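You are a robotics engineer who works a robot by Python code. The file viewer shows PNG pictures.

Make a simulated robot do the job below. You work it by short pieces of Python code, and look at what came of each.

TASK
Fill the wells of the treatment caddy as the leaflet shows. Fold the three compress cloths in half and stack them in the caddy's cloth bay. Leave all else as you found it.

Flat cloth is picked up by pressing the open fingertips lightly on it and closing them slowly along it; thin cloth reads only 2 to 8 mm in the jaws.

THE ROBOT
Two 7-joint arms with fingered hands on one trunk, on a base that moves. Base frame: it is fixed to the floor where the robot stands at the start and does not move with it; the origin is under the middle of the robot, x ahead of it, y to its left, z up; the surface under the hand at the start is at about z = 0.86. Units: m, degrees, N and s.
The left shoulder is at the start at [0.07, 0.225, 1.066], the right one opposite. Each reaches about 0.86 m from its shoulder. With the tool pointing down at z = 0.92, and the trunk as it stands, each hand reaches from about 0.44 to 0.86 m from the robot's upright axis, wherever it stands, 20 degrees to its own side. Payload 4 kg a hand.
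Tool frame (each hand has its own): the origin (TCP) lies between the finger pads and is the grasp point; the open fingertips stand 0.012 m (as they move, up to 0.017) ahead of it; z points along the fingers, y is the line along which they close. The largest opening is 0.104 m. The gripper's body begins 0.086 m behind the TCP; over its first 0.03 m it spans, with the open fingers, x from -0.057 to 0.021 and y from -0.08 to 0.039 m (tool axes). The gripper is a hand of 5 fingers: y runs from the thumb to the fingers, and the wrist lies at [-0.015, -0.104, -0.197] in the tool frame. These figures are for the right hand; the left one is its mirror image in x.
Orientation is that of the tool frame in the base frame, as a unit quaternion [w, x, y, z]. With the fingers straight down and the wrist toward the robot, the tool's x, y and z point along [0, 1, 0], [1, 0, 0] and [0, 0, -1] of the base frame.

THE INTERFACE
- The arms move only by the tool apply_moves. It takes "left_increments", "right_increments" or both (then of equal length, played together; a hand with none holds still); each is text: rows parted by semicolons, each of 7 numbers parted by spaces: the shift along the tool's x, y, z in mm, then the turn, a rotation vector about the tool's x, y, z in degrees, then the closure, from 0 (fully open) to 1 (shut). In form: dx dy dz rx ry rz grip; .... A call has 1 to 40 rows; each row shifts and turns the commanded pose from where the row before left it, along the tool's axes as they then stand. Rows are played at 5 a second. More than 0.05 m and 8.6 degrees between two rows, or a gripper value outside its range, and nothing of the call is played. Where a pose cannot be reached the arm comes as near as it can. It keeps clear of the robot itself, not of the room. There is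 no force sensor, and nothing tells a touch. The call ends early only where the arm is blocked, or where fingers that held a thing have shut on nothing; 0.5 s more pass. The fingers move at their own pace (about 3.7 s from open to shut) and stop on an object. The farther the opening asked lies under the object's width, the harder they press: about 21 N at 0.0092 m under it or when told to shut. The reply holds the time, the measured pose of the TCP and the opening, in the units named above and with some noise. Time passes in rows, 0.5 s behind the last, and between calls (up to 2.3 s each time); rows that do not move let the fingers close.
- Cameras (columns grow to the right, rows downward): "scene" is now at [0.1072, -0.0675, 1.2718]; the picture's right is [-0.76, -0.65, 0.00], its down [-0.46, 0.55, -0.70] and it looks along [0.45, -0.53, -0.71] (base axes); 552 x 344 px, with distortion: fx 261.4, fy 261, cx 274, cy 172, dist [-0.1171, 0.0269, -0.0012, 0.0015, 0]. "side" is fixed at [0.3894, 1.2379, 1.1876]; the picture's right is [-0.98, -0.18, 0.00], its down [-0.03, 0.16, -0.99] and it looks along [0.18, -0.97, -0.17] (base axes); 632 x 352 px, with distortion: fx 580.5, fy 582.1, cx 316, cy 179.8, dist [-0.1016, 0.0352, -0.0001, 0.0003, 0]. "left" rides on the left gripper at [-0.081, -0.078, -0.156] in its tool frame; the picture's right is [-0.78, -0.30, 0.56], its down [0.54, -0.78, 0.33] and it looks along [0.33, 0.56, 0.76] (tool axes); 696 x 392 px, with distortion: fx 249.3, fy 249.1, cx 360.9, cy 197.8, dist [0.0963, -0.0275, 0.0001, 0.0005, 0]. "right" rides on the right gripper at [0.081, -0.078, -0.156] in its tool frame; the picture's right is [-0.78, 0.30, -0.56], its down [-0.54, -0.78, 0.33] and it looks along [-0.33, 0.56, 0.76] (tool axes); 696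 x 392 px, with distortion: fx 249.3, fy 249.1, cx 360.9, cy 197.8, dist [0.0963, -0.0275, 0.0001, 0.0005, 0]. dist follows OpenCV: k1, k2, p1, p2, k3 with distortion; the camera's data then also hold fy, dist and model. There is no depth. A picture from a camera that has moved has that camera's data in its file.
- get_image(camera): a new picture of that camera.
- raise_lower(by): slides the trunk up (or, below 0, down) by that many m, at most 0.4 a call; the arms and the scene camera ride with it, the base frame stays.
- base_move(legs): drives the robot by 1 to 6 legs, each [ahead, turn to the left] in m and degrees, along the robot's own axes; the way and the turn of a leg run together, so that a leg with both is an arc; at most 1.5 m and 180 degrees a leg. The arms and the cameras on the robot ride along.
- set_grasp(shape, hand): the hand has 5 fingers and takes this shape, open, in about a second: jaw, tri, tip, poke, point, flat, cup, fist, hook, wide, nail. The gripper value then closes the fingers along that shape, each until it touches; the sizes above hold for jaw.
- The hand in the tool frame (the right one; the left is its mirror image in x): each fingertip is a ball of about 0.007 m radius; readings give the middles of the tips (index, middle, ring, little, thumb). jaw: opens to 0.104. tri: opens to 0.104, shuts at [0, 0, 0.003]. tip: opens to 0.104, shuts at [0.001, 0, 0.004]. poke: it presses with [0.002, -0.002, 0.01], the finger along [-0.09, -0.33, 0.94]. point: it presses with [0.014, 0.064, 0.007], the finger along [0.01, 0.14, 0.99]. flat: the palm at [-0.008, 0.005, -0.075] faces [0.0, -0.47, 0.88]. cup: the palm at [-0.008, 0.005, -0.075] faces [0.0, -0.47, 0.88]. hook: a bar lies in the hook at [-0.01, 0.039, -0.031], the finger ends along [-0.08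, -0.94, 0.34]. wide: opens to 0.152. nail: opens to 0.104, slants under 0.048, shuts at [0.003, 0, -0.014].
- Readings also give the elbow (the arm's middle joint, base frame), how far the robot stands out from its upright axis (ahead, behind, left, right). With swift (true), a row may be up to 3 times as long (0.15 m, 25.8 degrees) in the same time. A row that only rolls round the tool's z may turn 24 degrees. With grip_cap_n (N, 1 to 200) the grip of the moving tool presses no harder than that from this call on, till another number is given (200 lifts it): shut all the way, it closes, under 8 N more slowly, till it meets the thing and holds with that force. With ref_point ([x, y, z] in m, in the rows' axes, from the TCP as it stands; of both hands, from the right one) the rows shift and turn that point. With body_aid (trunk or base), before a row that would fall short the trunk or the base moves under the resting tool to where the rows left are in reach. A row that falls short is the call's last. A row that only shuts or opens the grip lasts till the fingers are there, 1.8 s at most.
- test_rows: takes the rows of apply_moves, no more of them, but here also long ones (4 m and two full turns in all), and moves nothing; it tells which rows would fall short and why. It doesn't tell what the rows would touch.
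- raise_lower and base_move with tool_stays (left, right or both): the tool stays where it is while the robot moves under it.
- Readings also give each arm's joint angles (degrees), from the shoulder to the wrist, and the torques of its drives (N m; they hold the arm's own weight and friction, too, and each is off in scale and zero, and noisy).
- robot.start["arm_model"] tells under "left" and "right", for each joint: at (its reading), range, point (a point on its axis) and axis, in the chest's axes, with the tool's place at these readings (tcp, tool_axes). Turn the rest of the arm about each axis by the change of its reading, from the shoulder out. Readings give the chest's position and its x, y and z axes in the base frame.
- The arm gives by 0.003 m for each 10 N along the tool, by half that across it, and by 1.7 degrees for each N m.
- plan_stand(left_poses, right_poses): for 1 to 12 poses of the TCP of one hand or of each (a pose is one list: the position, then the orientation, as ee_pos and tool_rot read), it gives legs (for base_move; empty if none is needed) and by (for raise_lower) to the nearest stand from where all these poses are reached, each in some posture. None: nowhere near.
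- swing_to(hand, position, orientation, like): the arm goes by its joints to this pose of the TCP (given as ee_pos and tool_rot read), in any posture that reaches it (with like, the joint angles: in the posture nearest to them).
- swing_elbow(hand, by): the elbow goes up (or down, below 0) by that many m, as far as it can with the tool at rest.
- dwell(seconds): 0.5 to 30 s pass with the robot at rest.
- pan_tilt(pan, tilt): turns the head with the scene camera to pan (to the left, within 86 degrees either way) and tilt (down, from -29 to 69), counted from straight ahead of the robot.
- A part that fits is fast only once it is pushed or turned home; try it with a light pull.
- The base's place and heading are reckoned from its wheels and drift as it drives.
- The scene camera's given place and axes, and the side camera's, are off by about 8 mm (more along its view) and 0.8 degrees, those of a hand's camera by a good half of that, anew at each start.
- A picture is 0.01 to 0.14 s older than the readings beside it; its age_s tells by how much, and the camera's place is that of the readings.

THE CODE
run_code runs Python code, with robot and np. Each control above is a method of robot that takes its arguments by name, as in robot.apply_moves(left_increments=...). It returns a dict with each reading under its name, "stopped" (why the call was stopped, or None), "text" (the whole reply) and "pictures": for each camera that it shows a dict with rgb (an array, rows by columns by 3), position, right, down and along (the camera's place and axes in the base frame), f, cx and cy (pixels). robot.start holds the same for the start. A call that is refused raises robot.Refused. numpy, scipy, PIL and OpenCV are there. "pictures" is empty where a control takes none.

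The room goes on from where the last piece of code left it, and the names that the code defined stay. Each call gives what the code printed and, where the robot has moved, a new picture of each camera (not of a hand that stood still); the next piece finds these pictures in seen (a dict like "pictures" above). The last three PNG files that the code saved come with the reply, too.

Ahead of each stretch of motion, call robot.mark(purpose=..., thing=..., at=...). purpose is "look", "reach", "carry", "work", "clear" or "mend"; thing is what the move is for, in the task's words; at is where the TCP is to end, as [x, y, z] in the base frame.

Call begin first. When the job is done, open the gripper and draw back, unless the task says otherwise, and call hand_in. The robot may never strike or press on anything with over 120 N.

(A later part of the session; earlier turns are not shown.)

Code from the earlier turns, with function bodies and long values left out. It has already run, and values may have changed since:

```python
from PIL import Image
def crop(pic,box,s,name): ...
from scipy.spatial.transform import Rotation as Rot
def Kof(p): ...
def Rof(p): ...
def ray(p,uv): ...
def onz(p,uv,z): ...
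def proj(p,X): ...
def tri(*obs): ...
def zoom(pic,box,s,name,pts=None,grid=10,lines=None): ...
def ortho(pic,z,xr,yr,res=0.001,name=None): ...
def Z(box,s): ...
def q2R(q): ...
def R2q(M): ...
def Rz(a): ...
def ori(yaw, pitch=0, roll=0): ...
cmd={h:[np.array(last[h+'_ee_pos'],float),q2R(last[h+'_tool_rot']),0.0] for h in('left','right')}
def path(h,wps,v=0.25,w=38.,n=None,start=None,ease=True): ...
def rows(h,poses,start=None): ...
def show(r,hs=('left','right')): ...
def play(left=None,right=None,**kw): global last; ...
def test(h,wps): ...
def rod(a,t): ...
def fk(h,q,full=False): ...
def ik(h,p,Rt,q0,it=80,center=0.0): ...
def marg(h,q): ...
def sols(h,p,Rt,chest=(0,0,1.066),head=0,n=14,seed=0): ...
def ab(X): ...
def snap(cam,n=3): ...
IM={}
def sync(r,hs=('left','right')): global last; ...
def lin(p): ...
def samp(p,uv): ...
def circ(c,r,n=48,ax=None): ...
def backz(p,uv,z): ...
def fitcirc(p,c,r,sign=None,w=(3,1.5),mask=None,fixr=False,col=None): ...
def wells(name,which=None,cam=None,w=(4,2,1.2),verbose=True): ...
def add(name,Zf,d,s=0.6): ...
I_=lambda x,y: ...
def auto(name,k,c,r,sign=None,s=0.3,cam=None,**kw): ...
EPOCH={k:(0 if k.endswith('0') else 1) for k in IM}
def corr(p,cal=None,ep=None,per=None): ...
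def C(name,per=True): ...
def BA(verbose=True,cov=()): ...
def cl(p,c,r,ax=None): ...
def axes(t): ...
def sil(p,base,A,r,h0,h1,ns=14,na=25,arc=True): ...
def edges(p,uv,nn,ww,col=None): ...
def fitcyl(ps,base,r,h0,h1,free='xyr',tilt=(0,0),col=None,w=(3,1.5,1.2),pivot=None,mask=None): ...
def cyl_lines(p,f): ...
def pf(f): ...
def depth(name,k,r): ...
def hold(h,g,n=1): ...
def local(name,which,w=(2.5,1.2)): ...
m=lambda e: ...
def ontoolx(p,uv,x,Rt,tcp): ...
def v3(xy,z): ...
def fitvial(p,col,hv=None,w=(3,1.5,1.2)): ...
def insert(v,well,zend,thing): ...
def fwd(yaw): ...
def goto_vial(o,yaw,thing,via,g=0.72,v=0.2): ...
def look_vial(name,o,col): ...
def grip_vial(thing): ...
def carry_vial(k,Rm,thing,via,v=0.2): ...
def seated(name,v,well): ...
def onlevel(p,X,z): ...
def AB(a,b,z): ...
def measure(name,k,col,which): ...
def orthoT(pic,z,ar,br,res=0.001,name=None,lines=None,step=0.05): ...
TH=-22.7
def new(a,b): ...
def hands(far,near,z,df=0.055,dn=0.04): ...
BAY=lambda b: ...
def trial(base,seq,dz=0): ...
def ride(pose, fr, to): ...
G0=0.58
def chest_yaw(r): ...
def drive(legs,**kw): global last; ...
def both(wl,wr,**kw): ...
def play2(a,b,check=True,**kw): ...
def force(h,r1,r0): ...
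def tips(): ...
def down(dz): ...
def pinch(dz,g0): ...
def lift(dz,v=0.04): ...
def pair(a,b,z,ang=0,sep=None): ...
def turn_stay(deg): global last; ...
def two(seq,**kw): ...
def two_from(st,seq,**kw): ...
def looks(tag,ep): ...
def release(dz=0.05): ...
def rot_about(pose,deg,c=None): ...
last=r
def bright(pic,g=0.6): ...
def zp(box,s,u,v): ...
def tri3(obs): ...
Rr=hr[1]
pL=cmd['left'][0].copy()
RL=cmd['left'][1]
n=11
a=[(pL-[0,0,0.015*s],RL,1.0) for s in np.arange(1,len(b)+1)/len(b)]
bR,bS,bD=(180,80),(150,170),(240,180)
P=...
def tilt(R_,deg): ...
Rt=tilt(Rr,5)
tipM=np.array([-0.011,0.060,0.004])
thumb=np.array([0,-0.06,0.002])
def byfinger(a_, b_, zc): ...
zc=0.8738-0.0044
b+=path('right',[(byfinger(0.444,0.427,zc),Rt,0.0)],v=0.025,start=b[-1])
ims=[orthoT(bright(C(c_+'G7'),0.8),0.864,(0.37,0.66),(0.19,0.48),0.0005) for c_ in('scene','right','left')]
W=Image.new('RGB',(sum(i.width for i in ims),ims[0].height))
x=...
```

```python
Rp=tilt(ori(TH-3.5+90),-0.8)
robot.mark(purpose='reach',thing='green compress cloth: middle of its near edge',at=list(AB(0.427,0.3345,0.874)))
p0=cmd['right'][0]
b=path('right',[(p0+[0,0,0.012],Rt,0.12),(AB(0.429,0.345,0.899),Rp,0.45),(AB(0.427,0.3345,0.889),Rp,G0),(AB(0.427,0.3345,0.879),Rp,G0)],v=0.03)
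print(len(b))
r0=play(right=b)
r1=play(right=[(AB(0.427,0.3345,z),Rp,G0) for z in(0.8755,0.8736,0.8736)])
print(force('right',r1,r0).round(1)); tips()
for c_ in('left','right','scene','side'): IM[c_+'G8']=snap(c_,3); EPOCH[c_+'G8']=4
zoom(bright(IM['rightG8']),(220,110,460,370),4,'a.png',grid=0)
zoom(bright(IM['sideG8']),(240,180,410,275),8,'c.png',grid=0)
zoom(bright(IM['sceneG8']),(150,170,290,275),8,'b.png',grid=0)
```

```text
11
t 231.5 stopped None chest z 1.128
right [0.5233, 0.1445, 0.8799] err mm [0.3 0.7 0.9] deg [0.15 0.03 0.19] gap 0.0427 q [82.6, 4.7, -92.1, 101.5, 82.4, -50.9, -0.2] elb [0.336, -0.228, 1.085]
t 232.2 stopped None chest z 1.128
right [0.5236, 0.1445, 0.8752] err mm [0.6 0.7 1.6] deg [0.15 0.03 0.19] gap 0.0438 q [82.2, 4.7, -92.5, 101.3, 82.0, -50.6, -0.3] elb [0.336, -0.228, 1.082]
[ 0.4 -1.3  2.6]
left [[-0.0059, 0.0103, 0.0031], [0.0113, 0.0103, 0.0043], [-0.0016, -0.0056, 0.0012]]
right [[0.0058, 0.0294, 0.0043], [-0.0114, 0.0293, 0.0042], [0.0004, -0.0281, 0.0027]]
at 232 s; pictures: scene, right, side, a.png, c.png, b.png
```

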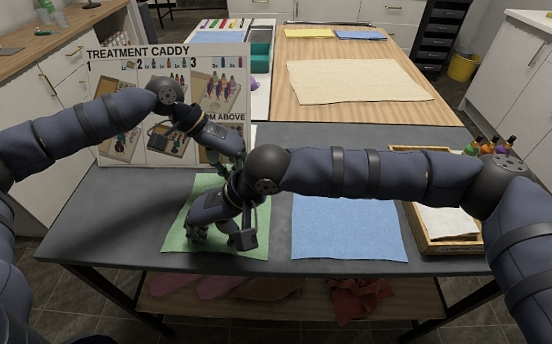

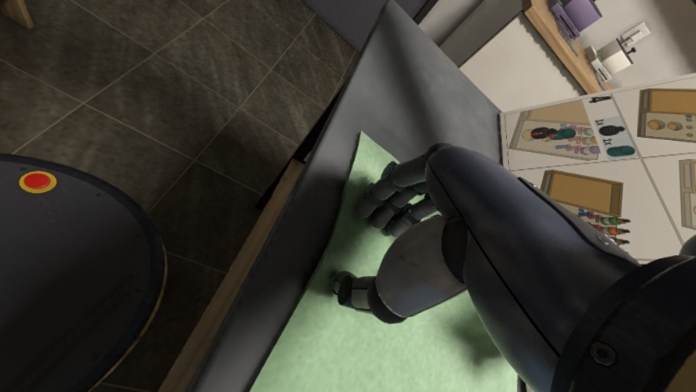

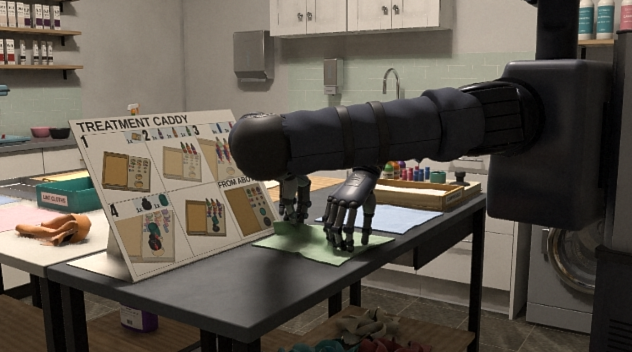

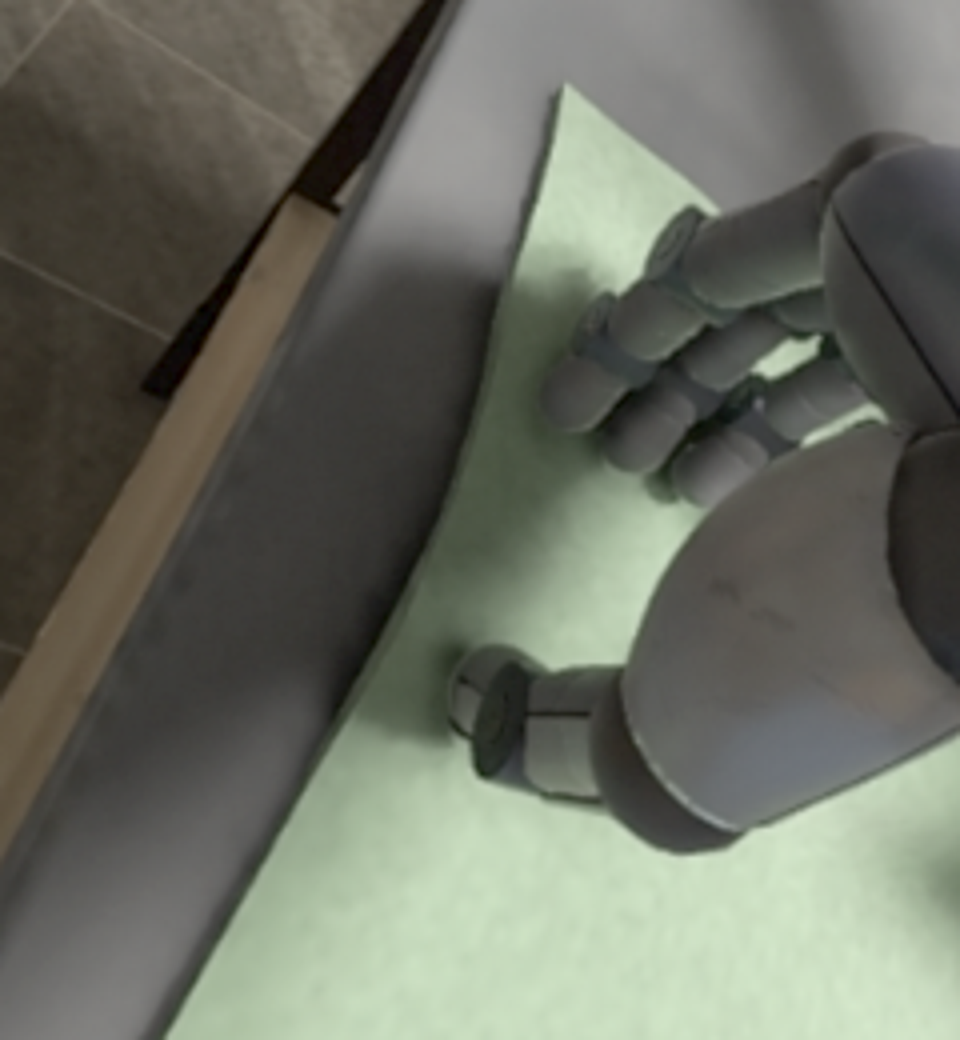

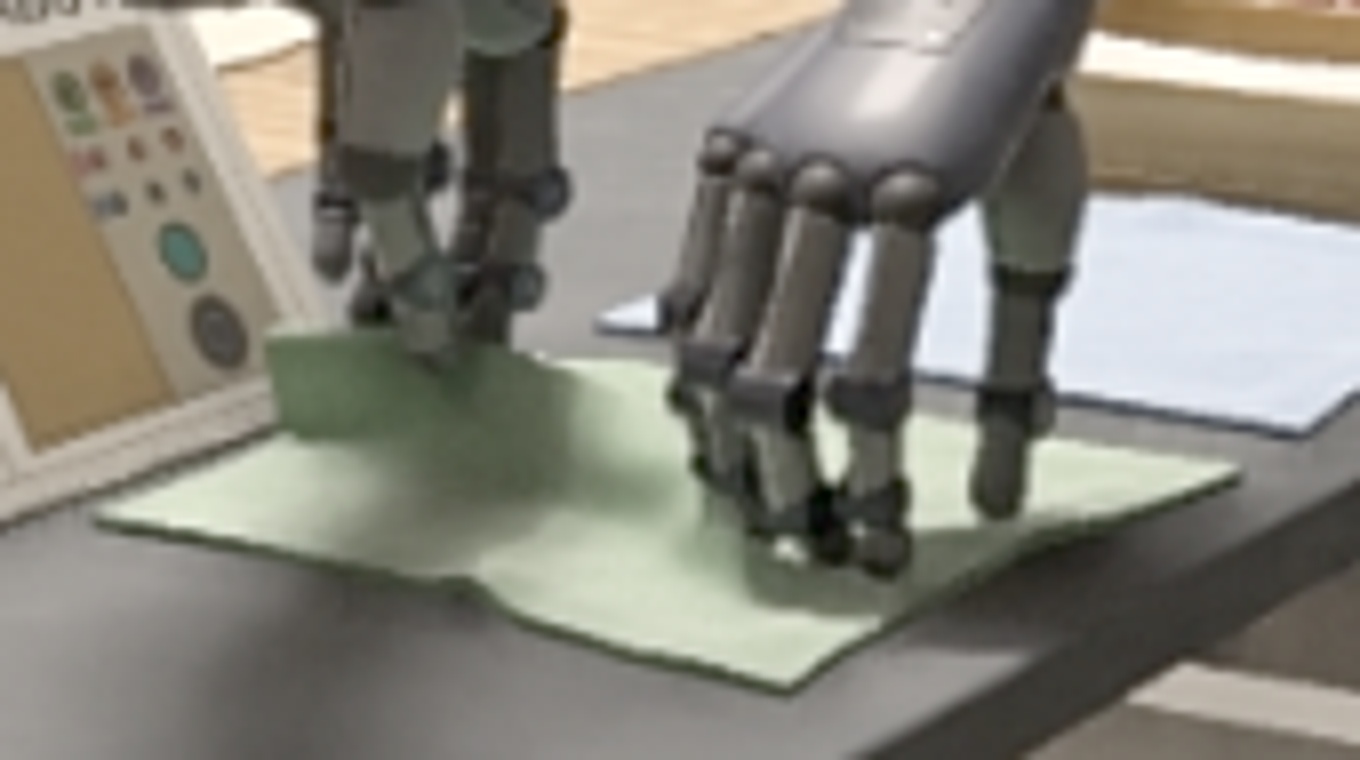

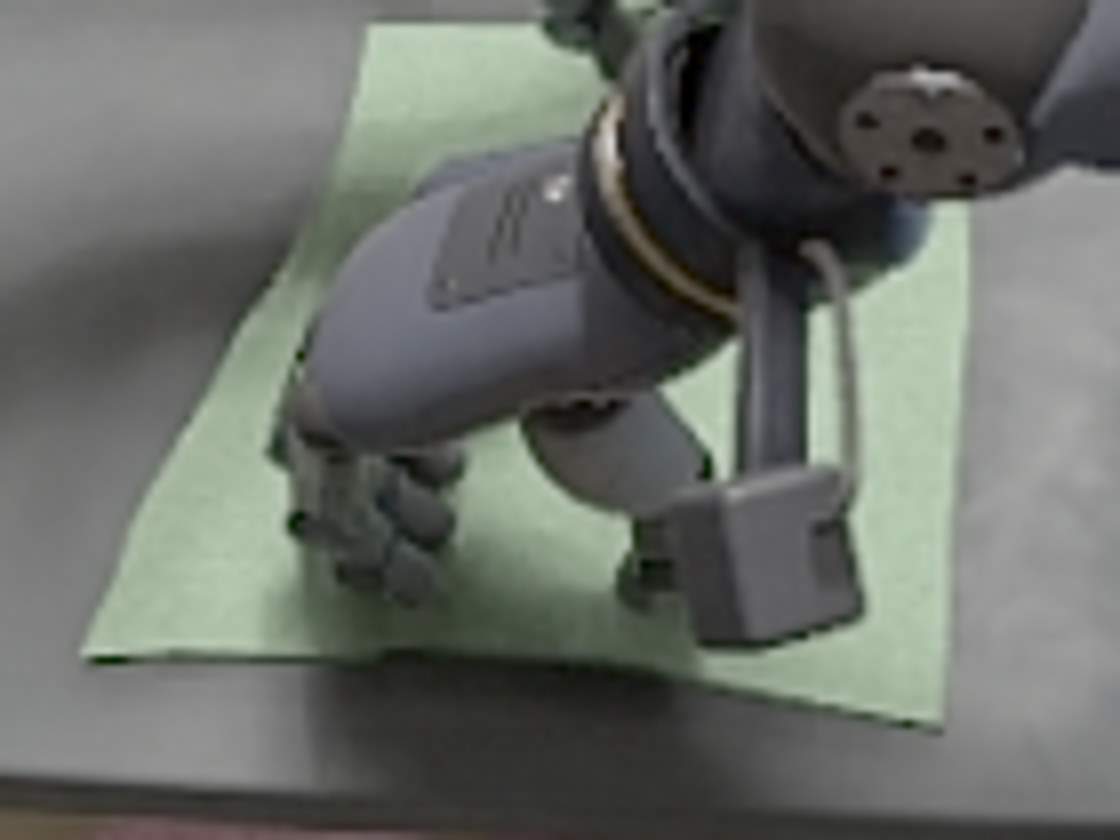

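```python
robot.mark(purpose='work',thing='green compress cloth: pinch its middle line and lift it so that it folds in half',at=list(AB(0.427,0.3345,1.01)))
pR=AB(0.427,0.3345,0.8734)
r=play(right=[(pR,Rp,g) for g in np.arange(G0+0.03,0.77,0.03)],grip_cap_n=15); tips()
def lk(tag):
    for c_ in('left','right','scene','side'): IM[c_+tag]=snap(c_,3); EPOCH[c_+tag]=4
    zoom(bright(IM['right'+tag]),(220,110,460,370),4,'a.png',grid=0)
    zoom(bright(IM['side'+tag]),(240,180,410,275),8,'c.png',grid=0)
    zoom(bright(IM['scene'+tag]),(150,170,290,275),8,'b.png',grid=0)
lk('G9')
```

```text
t 234.2 stopped None chest z 1.128
right [0.5238, 0.1448, 0.8745] err mm [0.8 1.  1.1] deg [0.15 0.03 0.19] gap 0.0237 q [82.1, 4.7, -92.5, 101.2, 81.9, -50.5, -0.4] elb [0.336, -0.228, 1.082]
left [[-0.0059, 0.0103, 0.0031], [0.0113, 0.0103, 0.0043], [-0.0016, -0.0056, 0.0012]]
right [[0.0057, 0.0179, 0.0031], [-0.0107, 0.0186, 0.0041], [0.0008, -0.0141, 0.0019]]
at 234 s; pictures: scene, right, side, a.png, c.png, b.png
```

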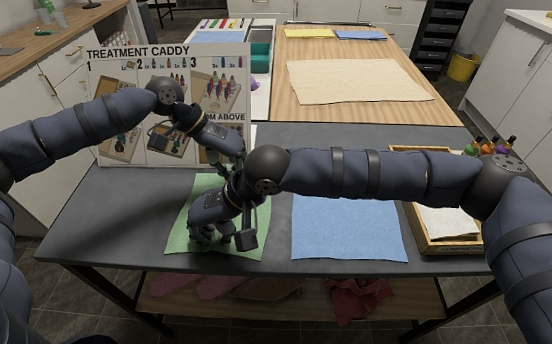

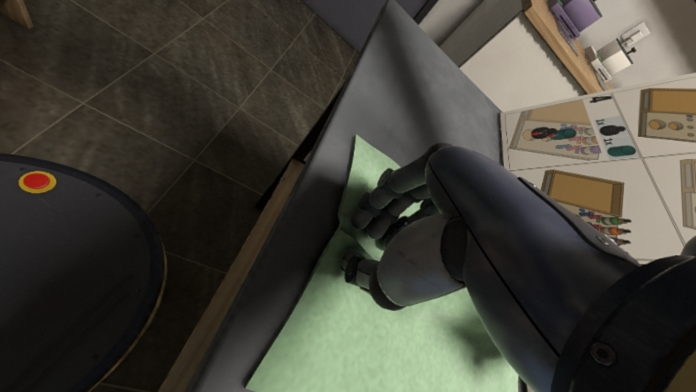

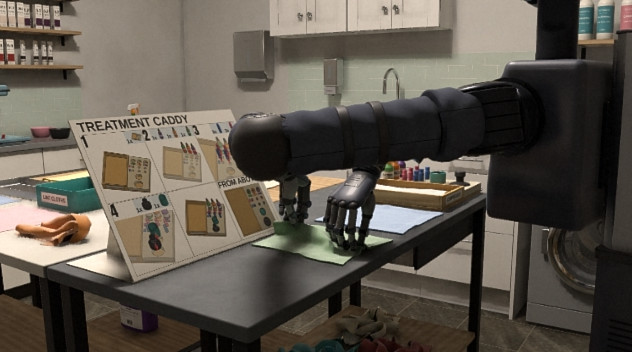

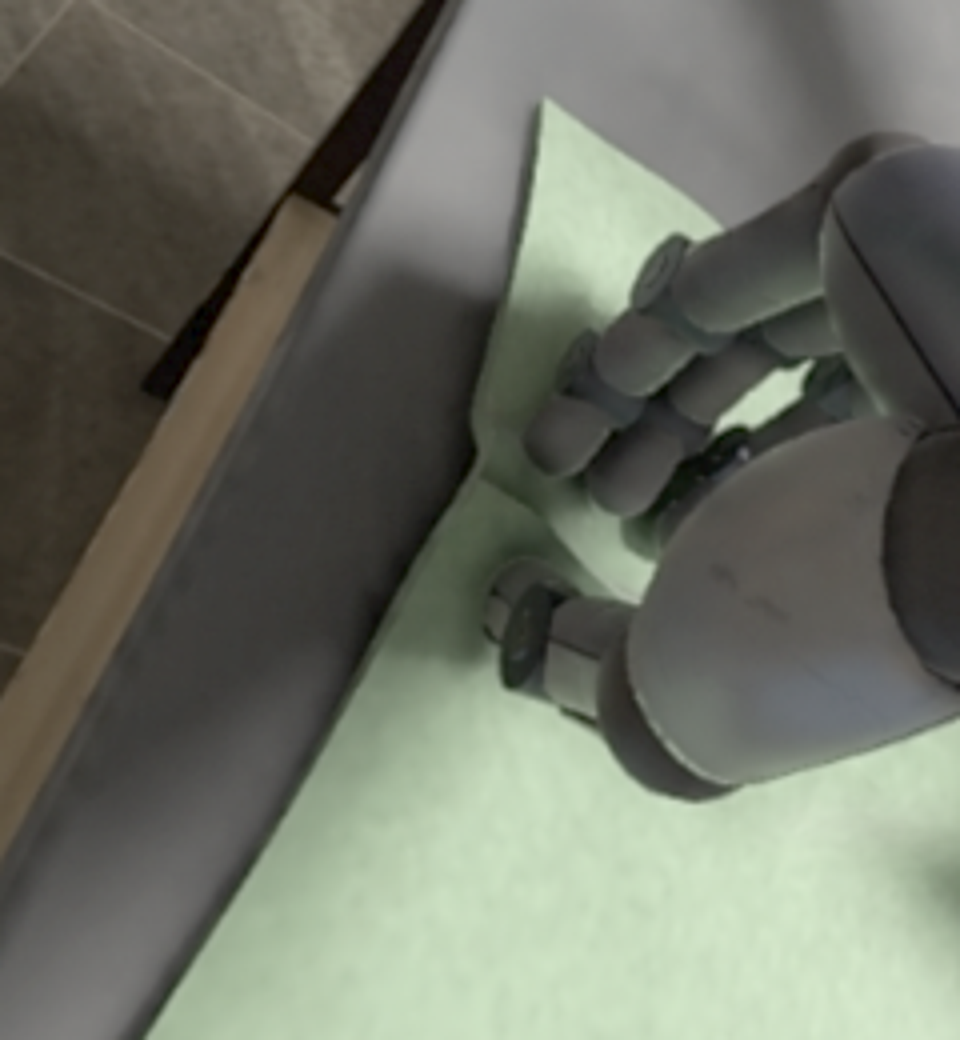

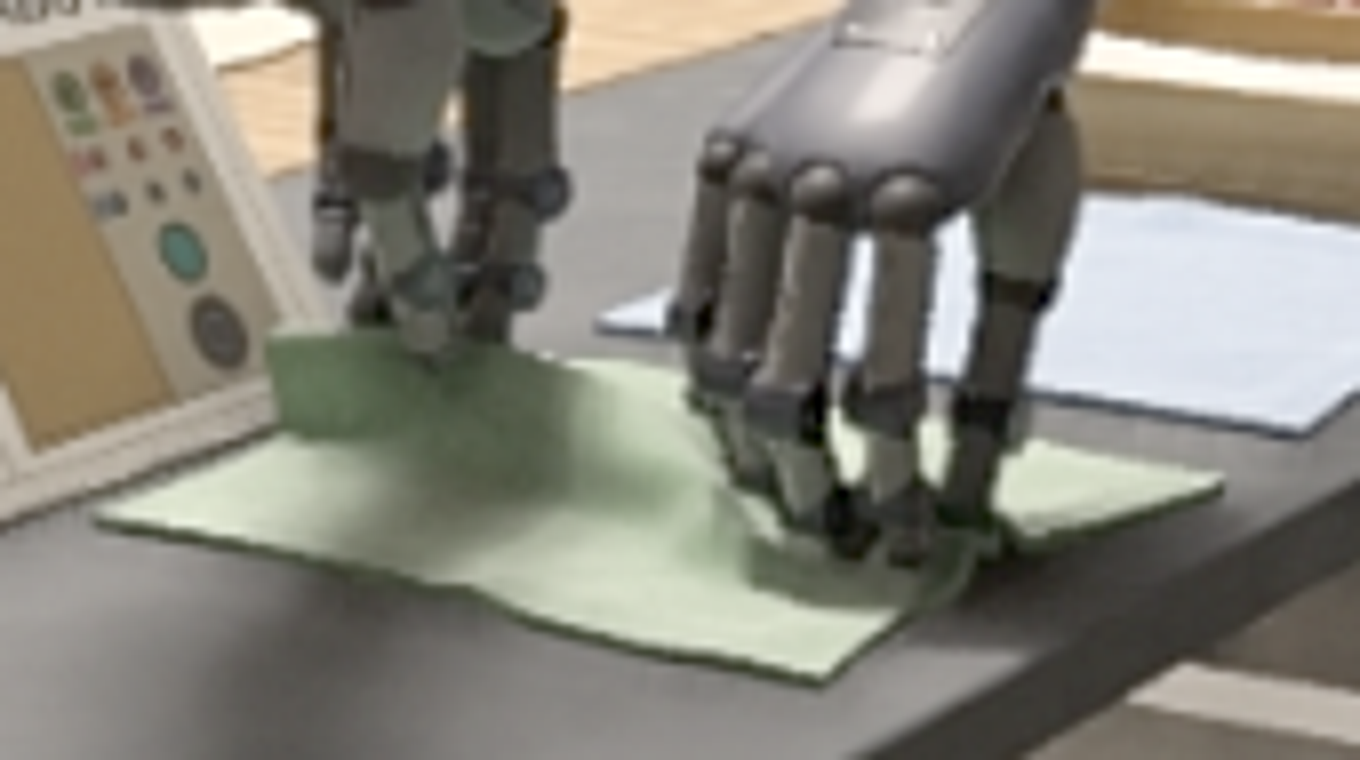

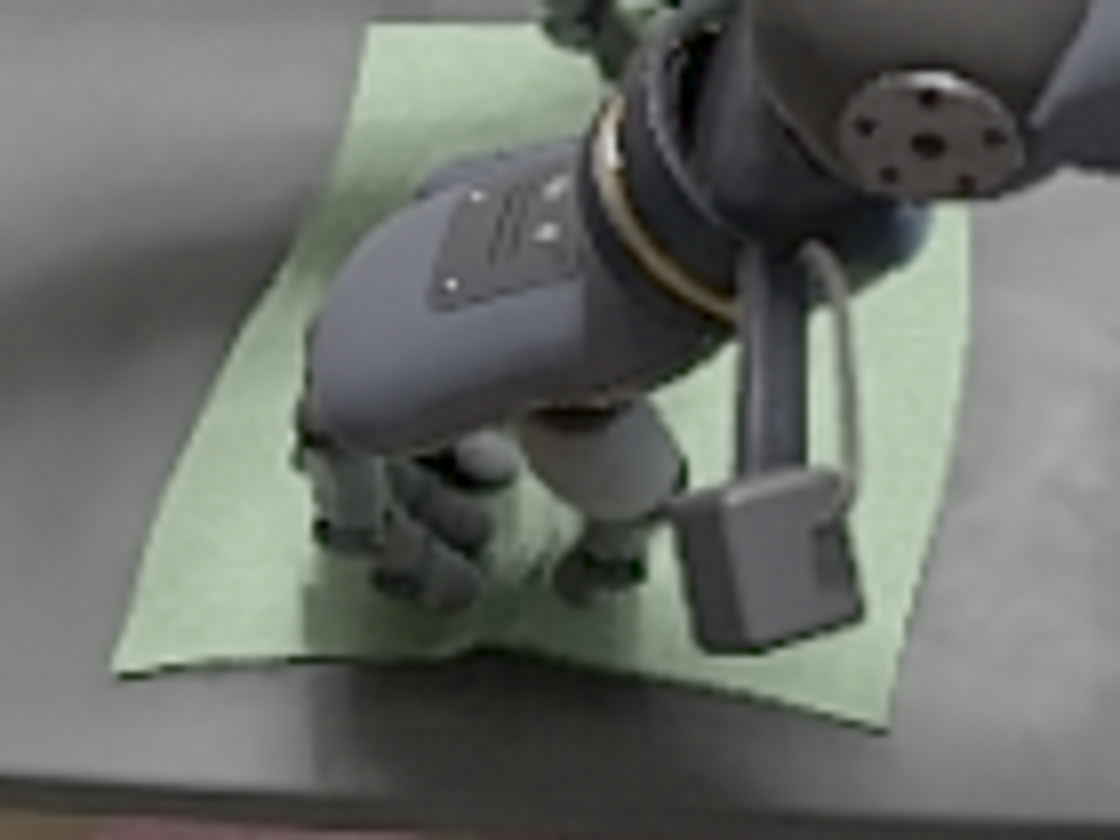

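```python
r=play(right=[(pR-[0,0,0.0003],Rp,g) for g in (0.79,0.82,0.85,0.88,1.0,1.0)],grip_cap_n=15); tips()
lk('G10')
```

```text
t 235.9 stopped None chest z 1.128
right [0.5239, 0.1447, 0.875] err mm [0.9 0.9 1.9] deg [0.15 0.03 0.19] gap 0.0136 q [82.1, 4.7, -92.5, 101.2, 81.9, -50.6, -0.3] elb [0.336, -0.228, 1.082]
left [[-0.0059, 0.0103, 0.0031], [0.0113, 0.0103, 0.0043], [-0.0016, -0.0056, 0.0012]]
right [[0.0061, 0.0126, 0.0034], [-0.0111, 0.0122, 0.0035], [0.0003, -0.0059, -0.0001]]
at 236 s; pictures: scene, right, side, a.png, c.png, b.png
```

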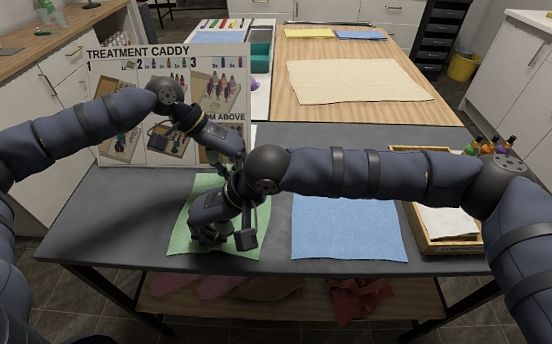

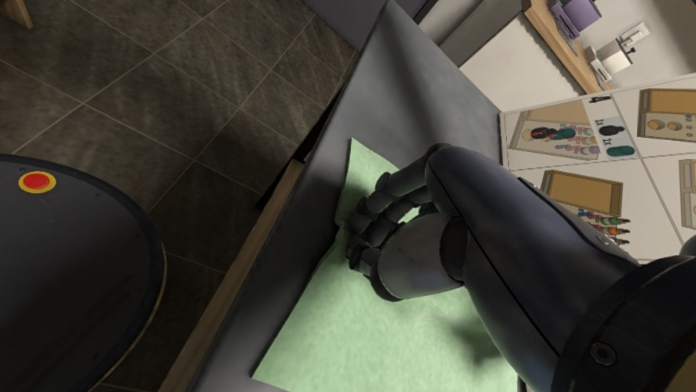

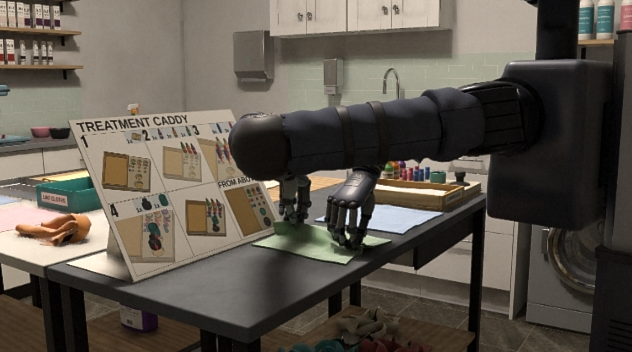

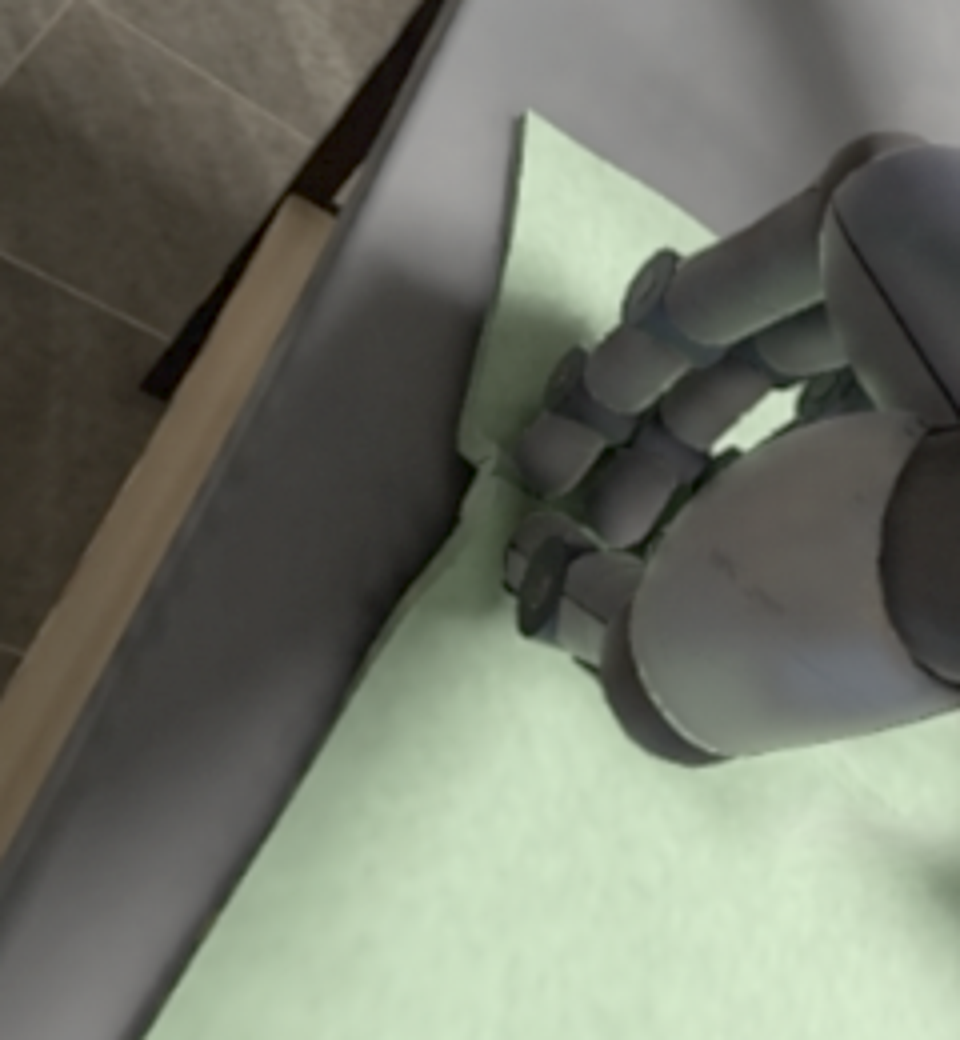

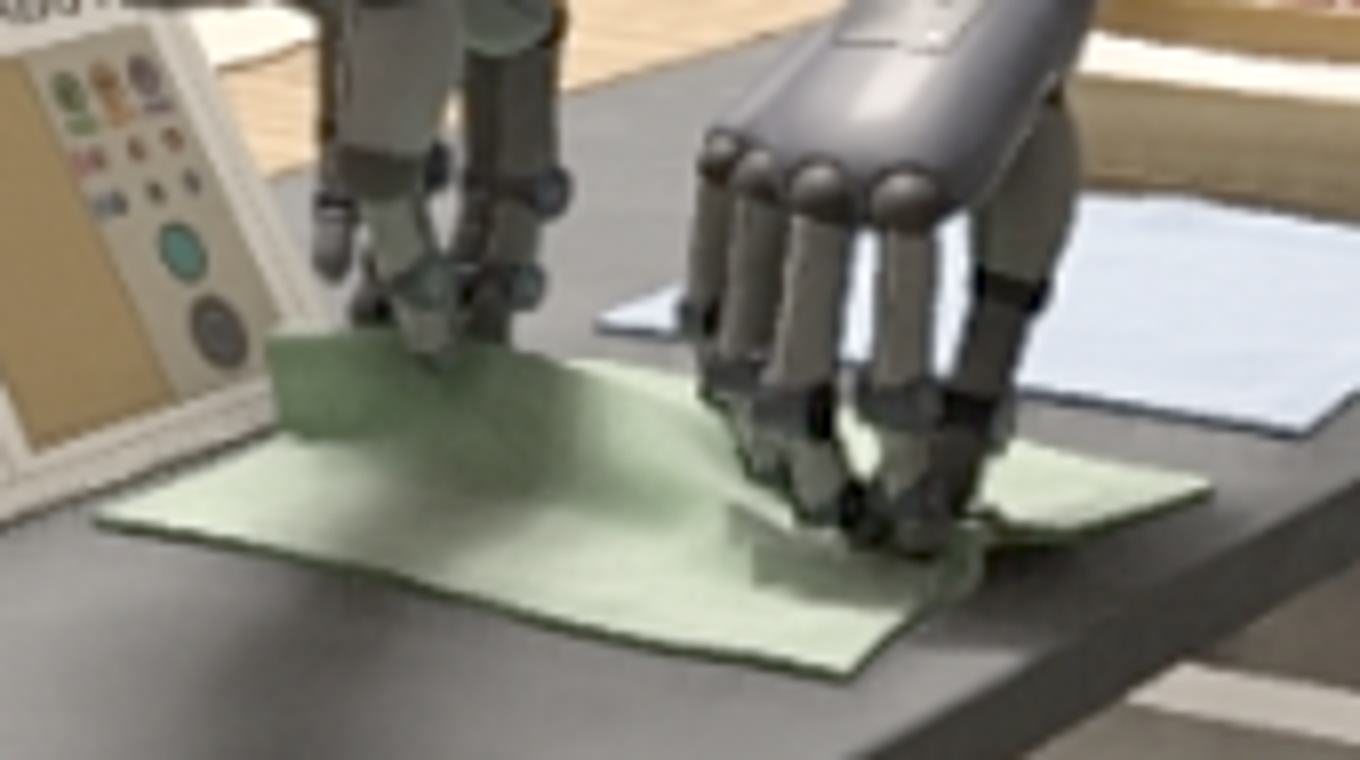

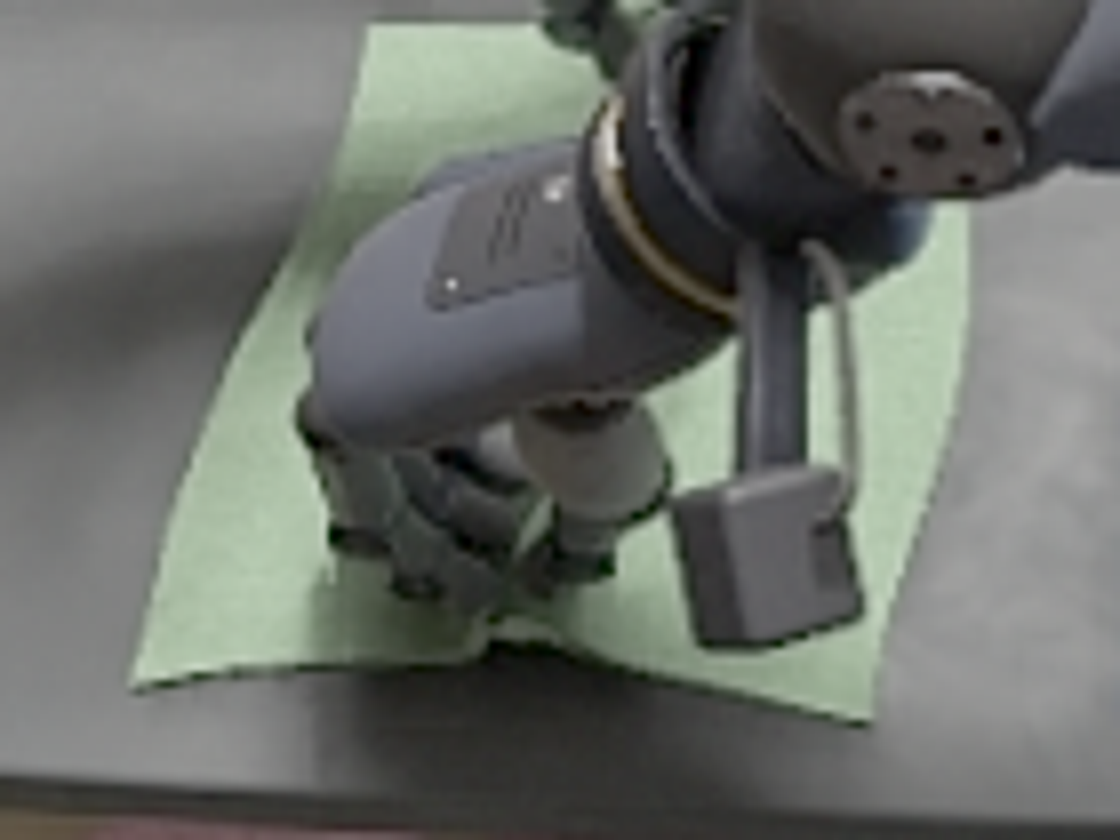

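```python
pL=cmd['left'][0].copy(); pR=cmd['right'][0].copy()
n=12; s=np.arange(1,n+1)/n; s=0.5*s+0.5*s*s
zr=pR[2]+(0.918-pR[2])*s
b=[(np.r_[pR[:2],z],Rp,1.0) for z in zr]; a=[(np.r_[pL[:2],max(pL[2],z)],RL,1.0) for z in zr]
r=play2(a,b); tips()
lk('G11')
```

```text
t 238.8 stopped None chest z 1.1277
left [0.6608, 0.0769, 0.9175] err mm [ 0.1  0.5 -0.5] deg [-0.02 -0.11 -0.  ] gap 0.0046 q [80.8, 58.6, -80.1, 100.5, 111.0, -65.1, -45.4] elb [0.616, 0.459, 1.101]
right [0.5237, 0.1442, 0.9186] err mm [0.7 0.4 0.6] deg [0.15 0.03 0.19] gap 0.0045 q [86.6, 4.7, -89.1, 102.2, 86.6, -53.4, 0.3] elb [0.338, -0.23, 1.108]
left [[-0.0059, 0.0103, 0.0031], [0.0113, 0.0103, 0.0043], [-0.0016, -0.0056, 0.0012]]
right [[0.0073, 0.0121, 0.0036], [-0.0093, 0.0085, 0.0038], [0.0007, -0.0059, 0.0015]]
at 239 s; pictures: scene, right, left, side, a.png, c.png, b.png
```

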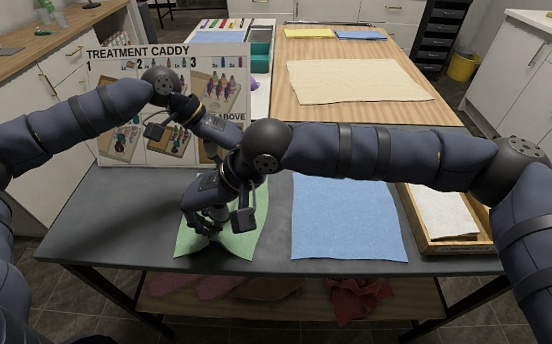

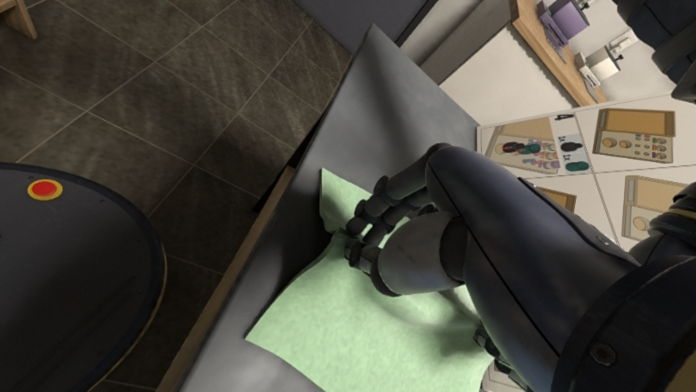

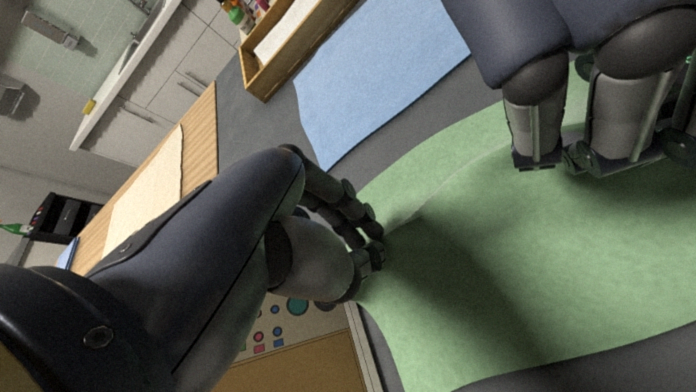

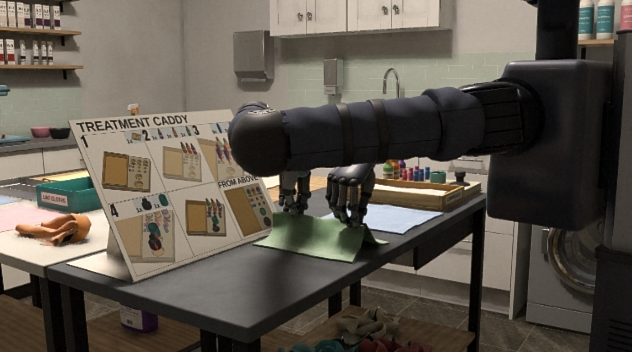

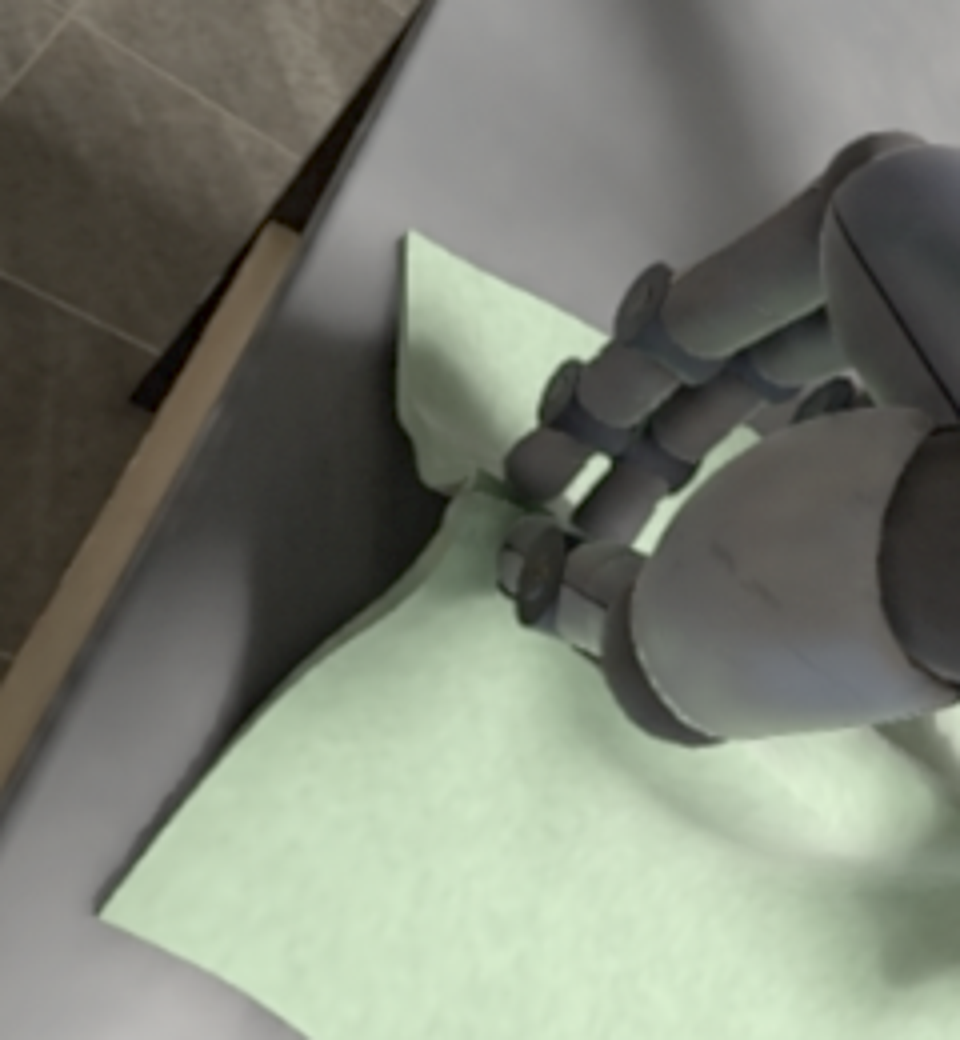

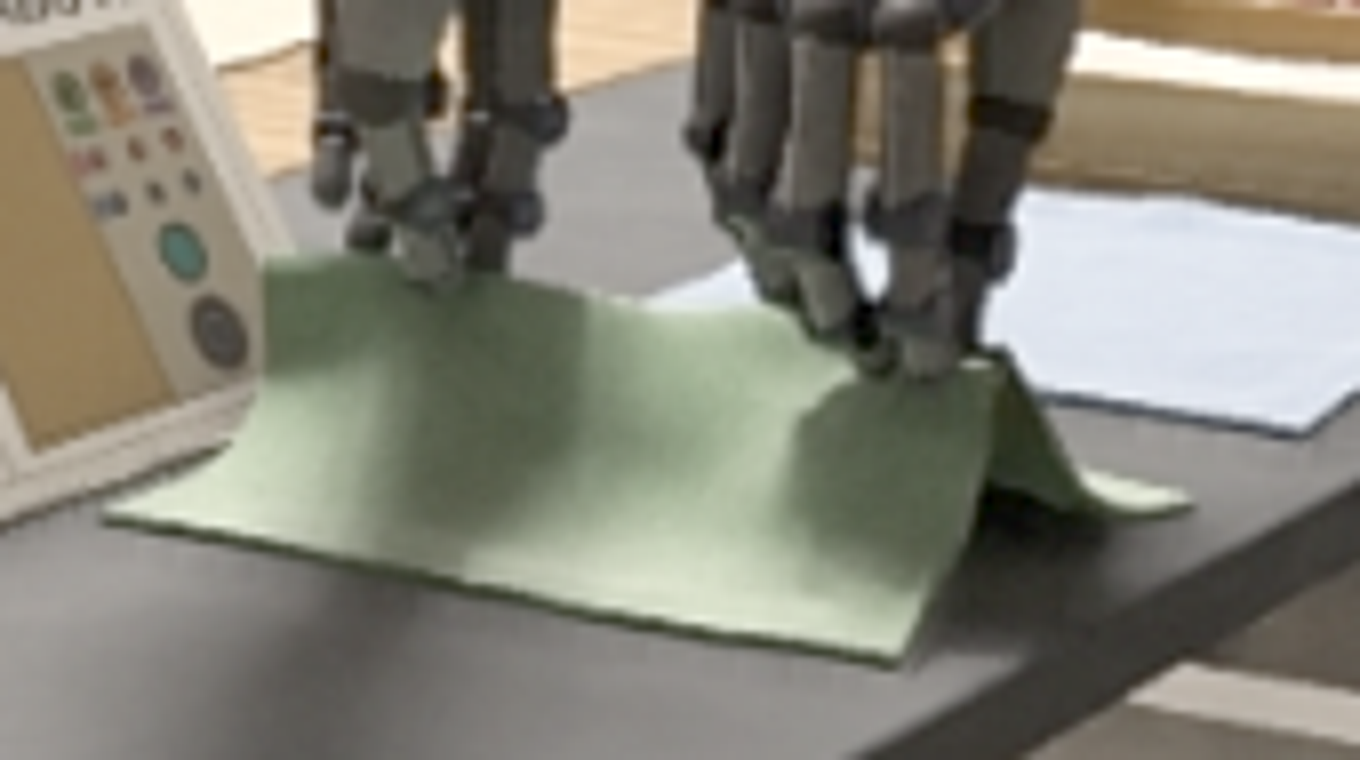

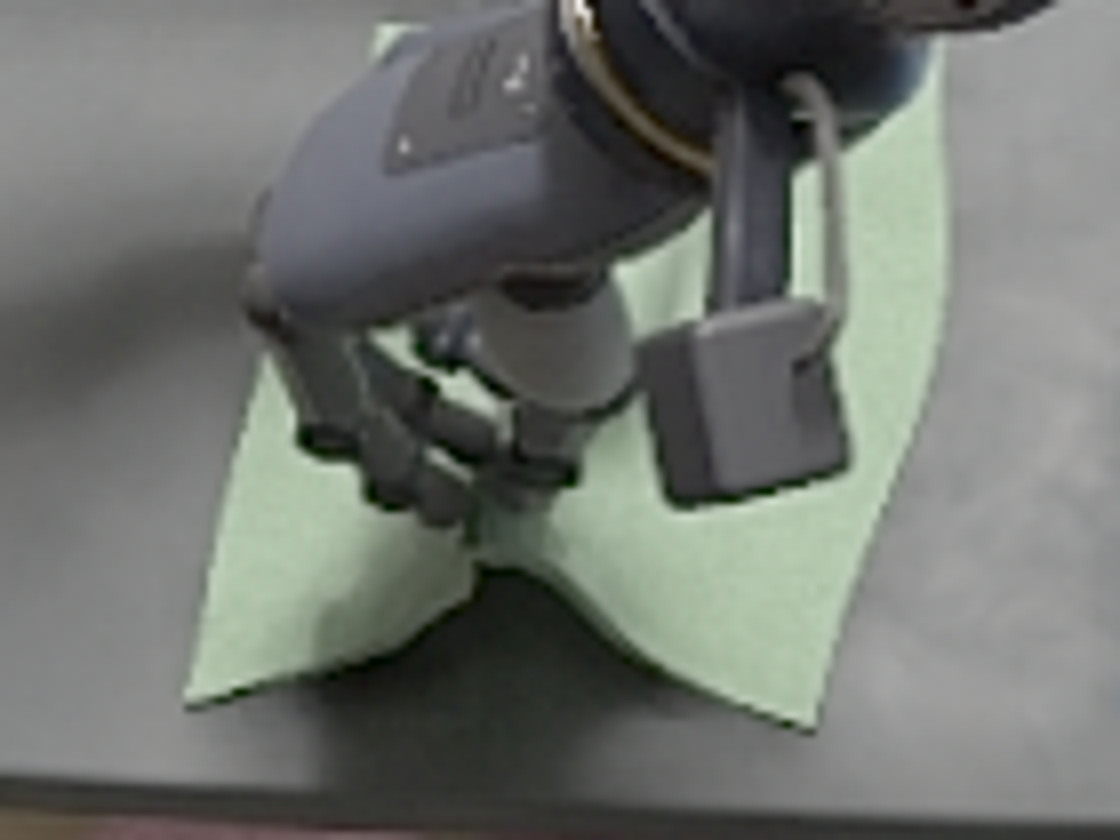

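```python
r=lift(0.092,0.05); tips()
lk('G12')
zoom(bright(IM['rightG12'],0.8),(220,130,520,392),4,'a.png',grid=0)
zoom(bright(IM['sideG12'],0.8),(240,140,410,275),7,'c.png',grid=0)
zoom(bright(IM['sceneG12'],0.8),(130,140,290,275),7,'b.png',grid=0)
```

```text
t 241.3 stopped None chest z 1.1253
left [0.6606, 0.0762, 1.0096] err mm [-0.1 -0.2 -0.4] deg [-0.02 -0.11 -0.  ] gap 0.0046 q [90.9, 57.2, -76.9, 98.7, 116.1, -74.8, -40.2] elb [0.62, 0.451, 1.133]
right [0.5238, 0.1444, 1.0101] err mm [0.8 0.6 0.1] deg [0.15 0.03 0.19] gap 0.0045 q [95.2, 4.0, -80.9, 100.4, 96.8, -60.5, 0.2] elb [0.339, -0.226, 1.158]
left [[-0.0059, 0.0103, 0.0031], [0.0113, 0.0103, 0.0043], [-0.0016, -0.0056, 0.0012]]
right [[0.0073, 0.0121, 0.0036], [-0.0093, 0.0085, 0.0038], [0.0007, -0.0059, 0.0015]]
at 242 s; pictures: scene, right, left, side, a.png, c.png, b.png
```

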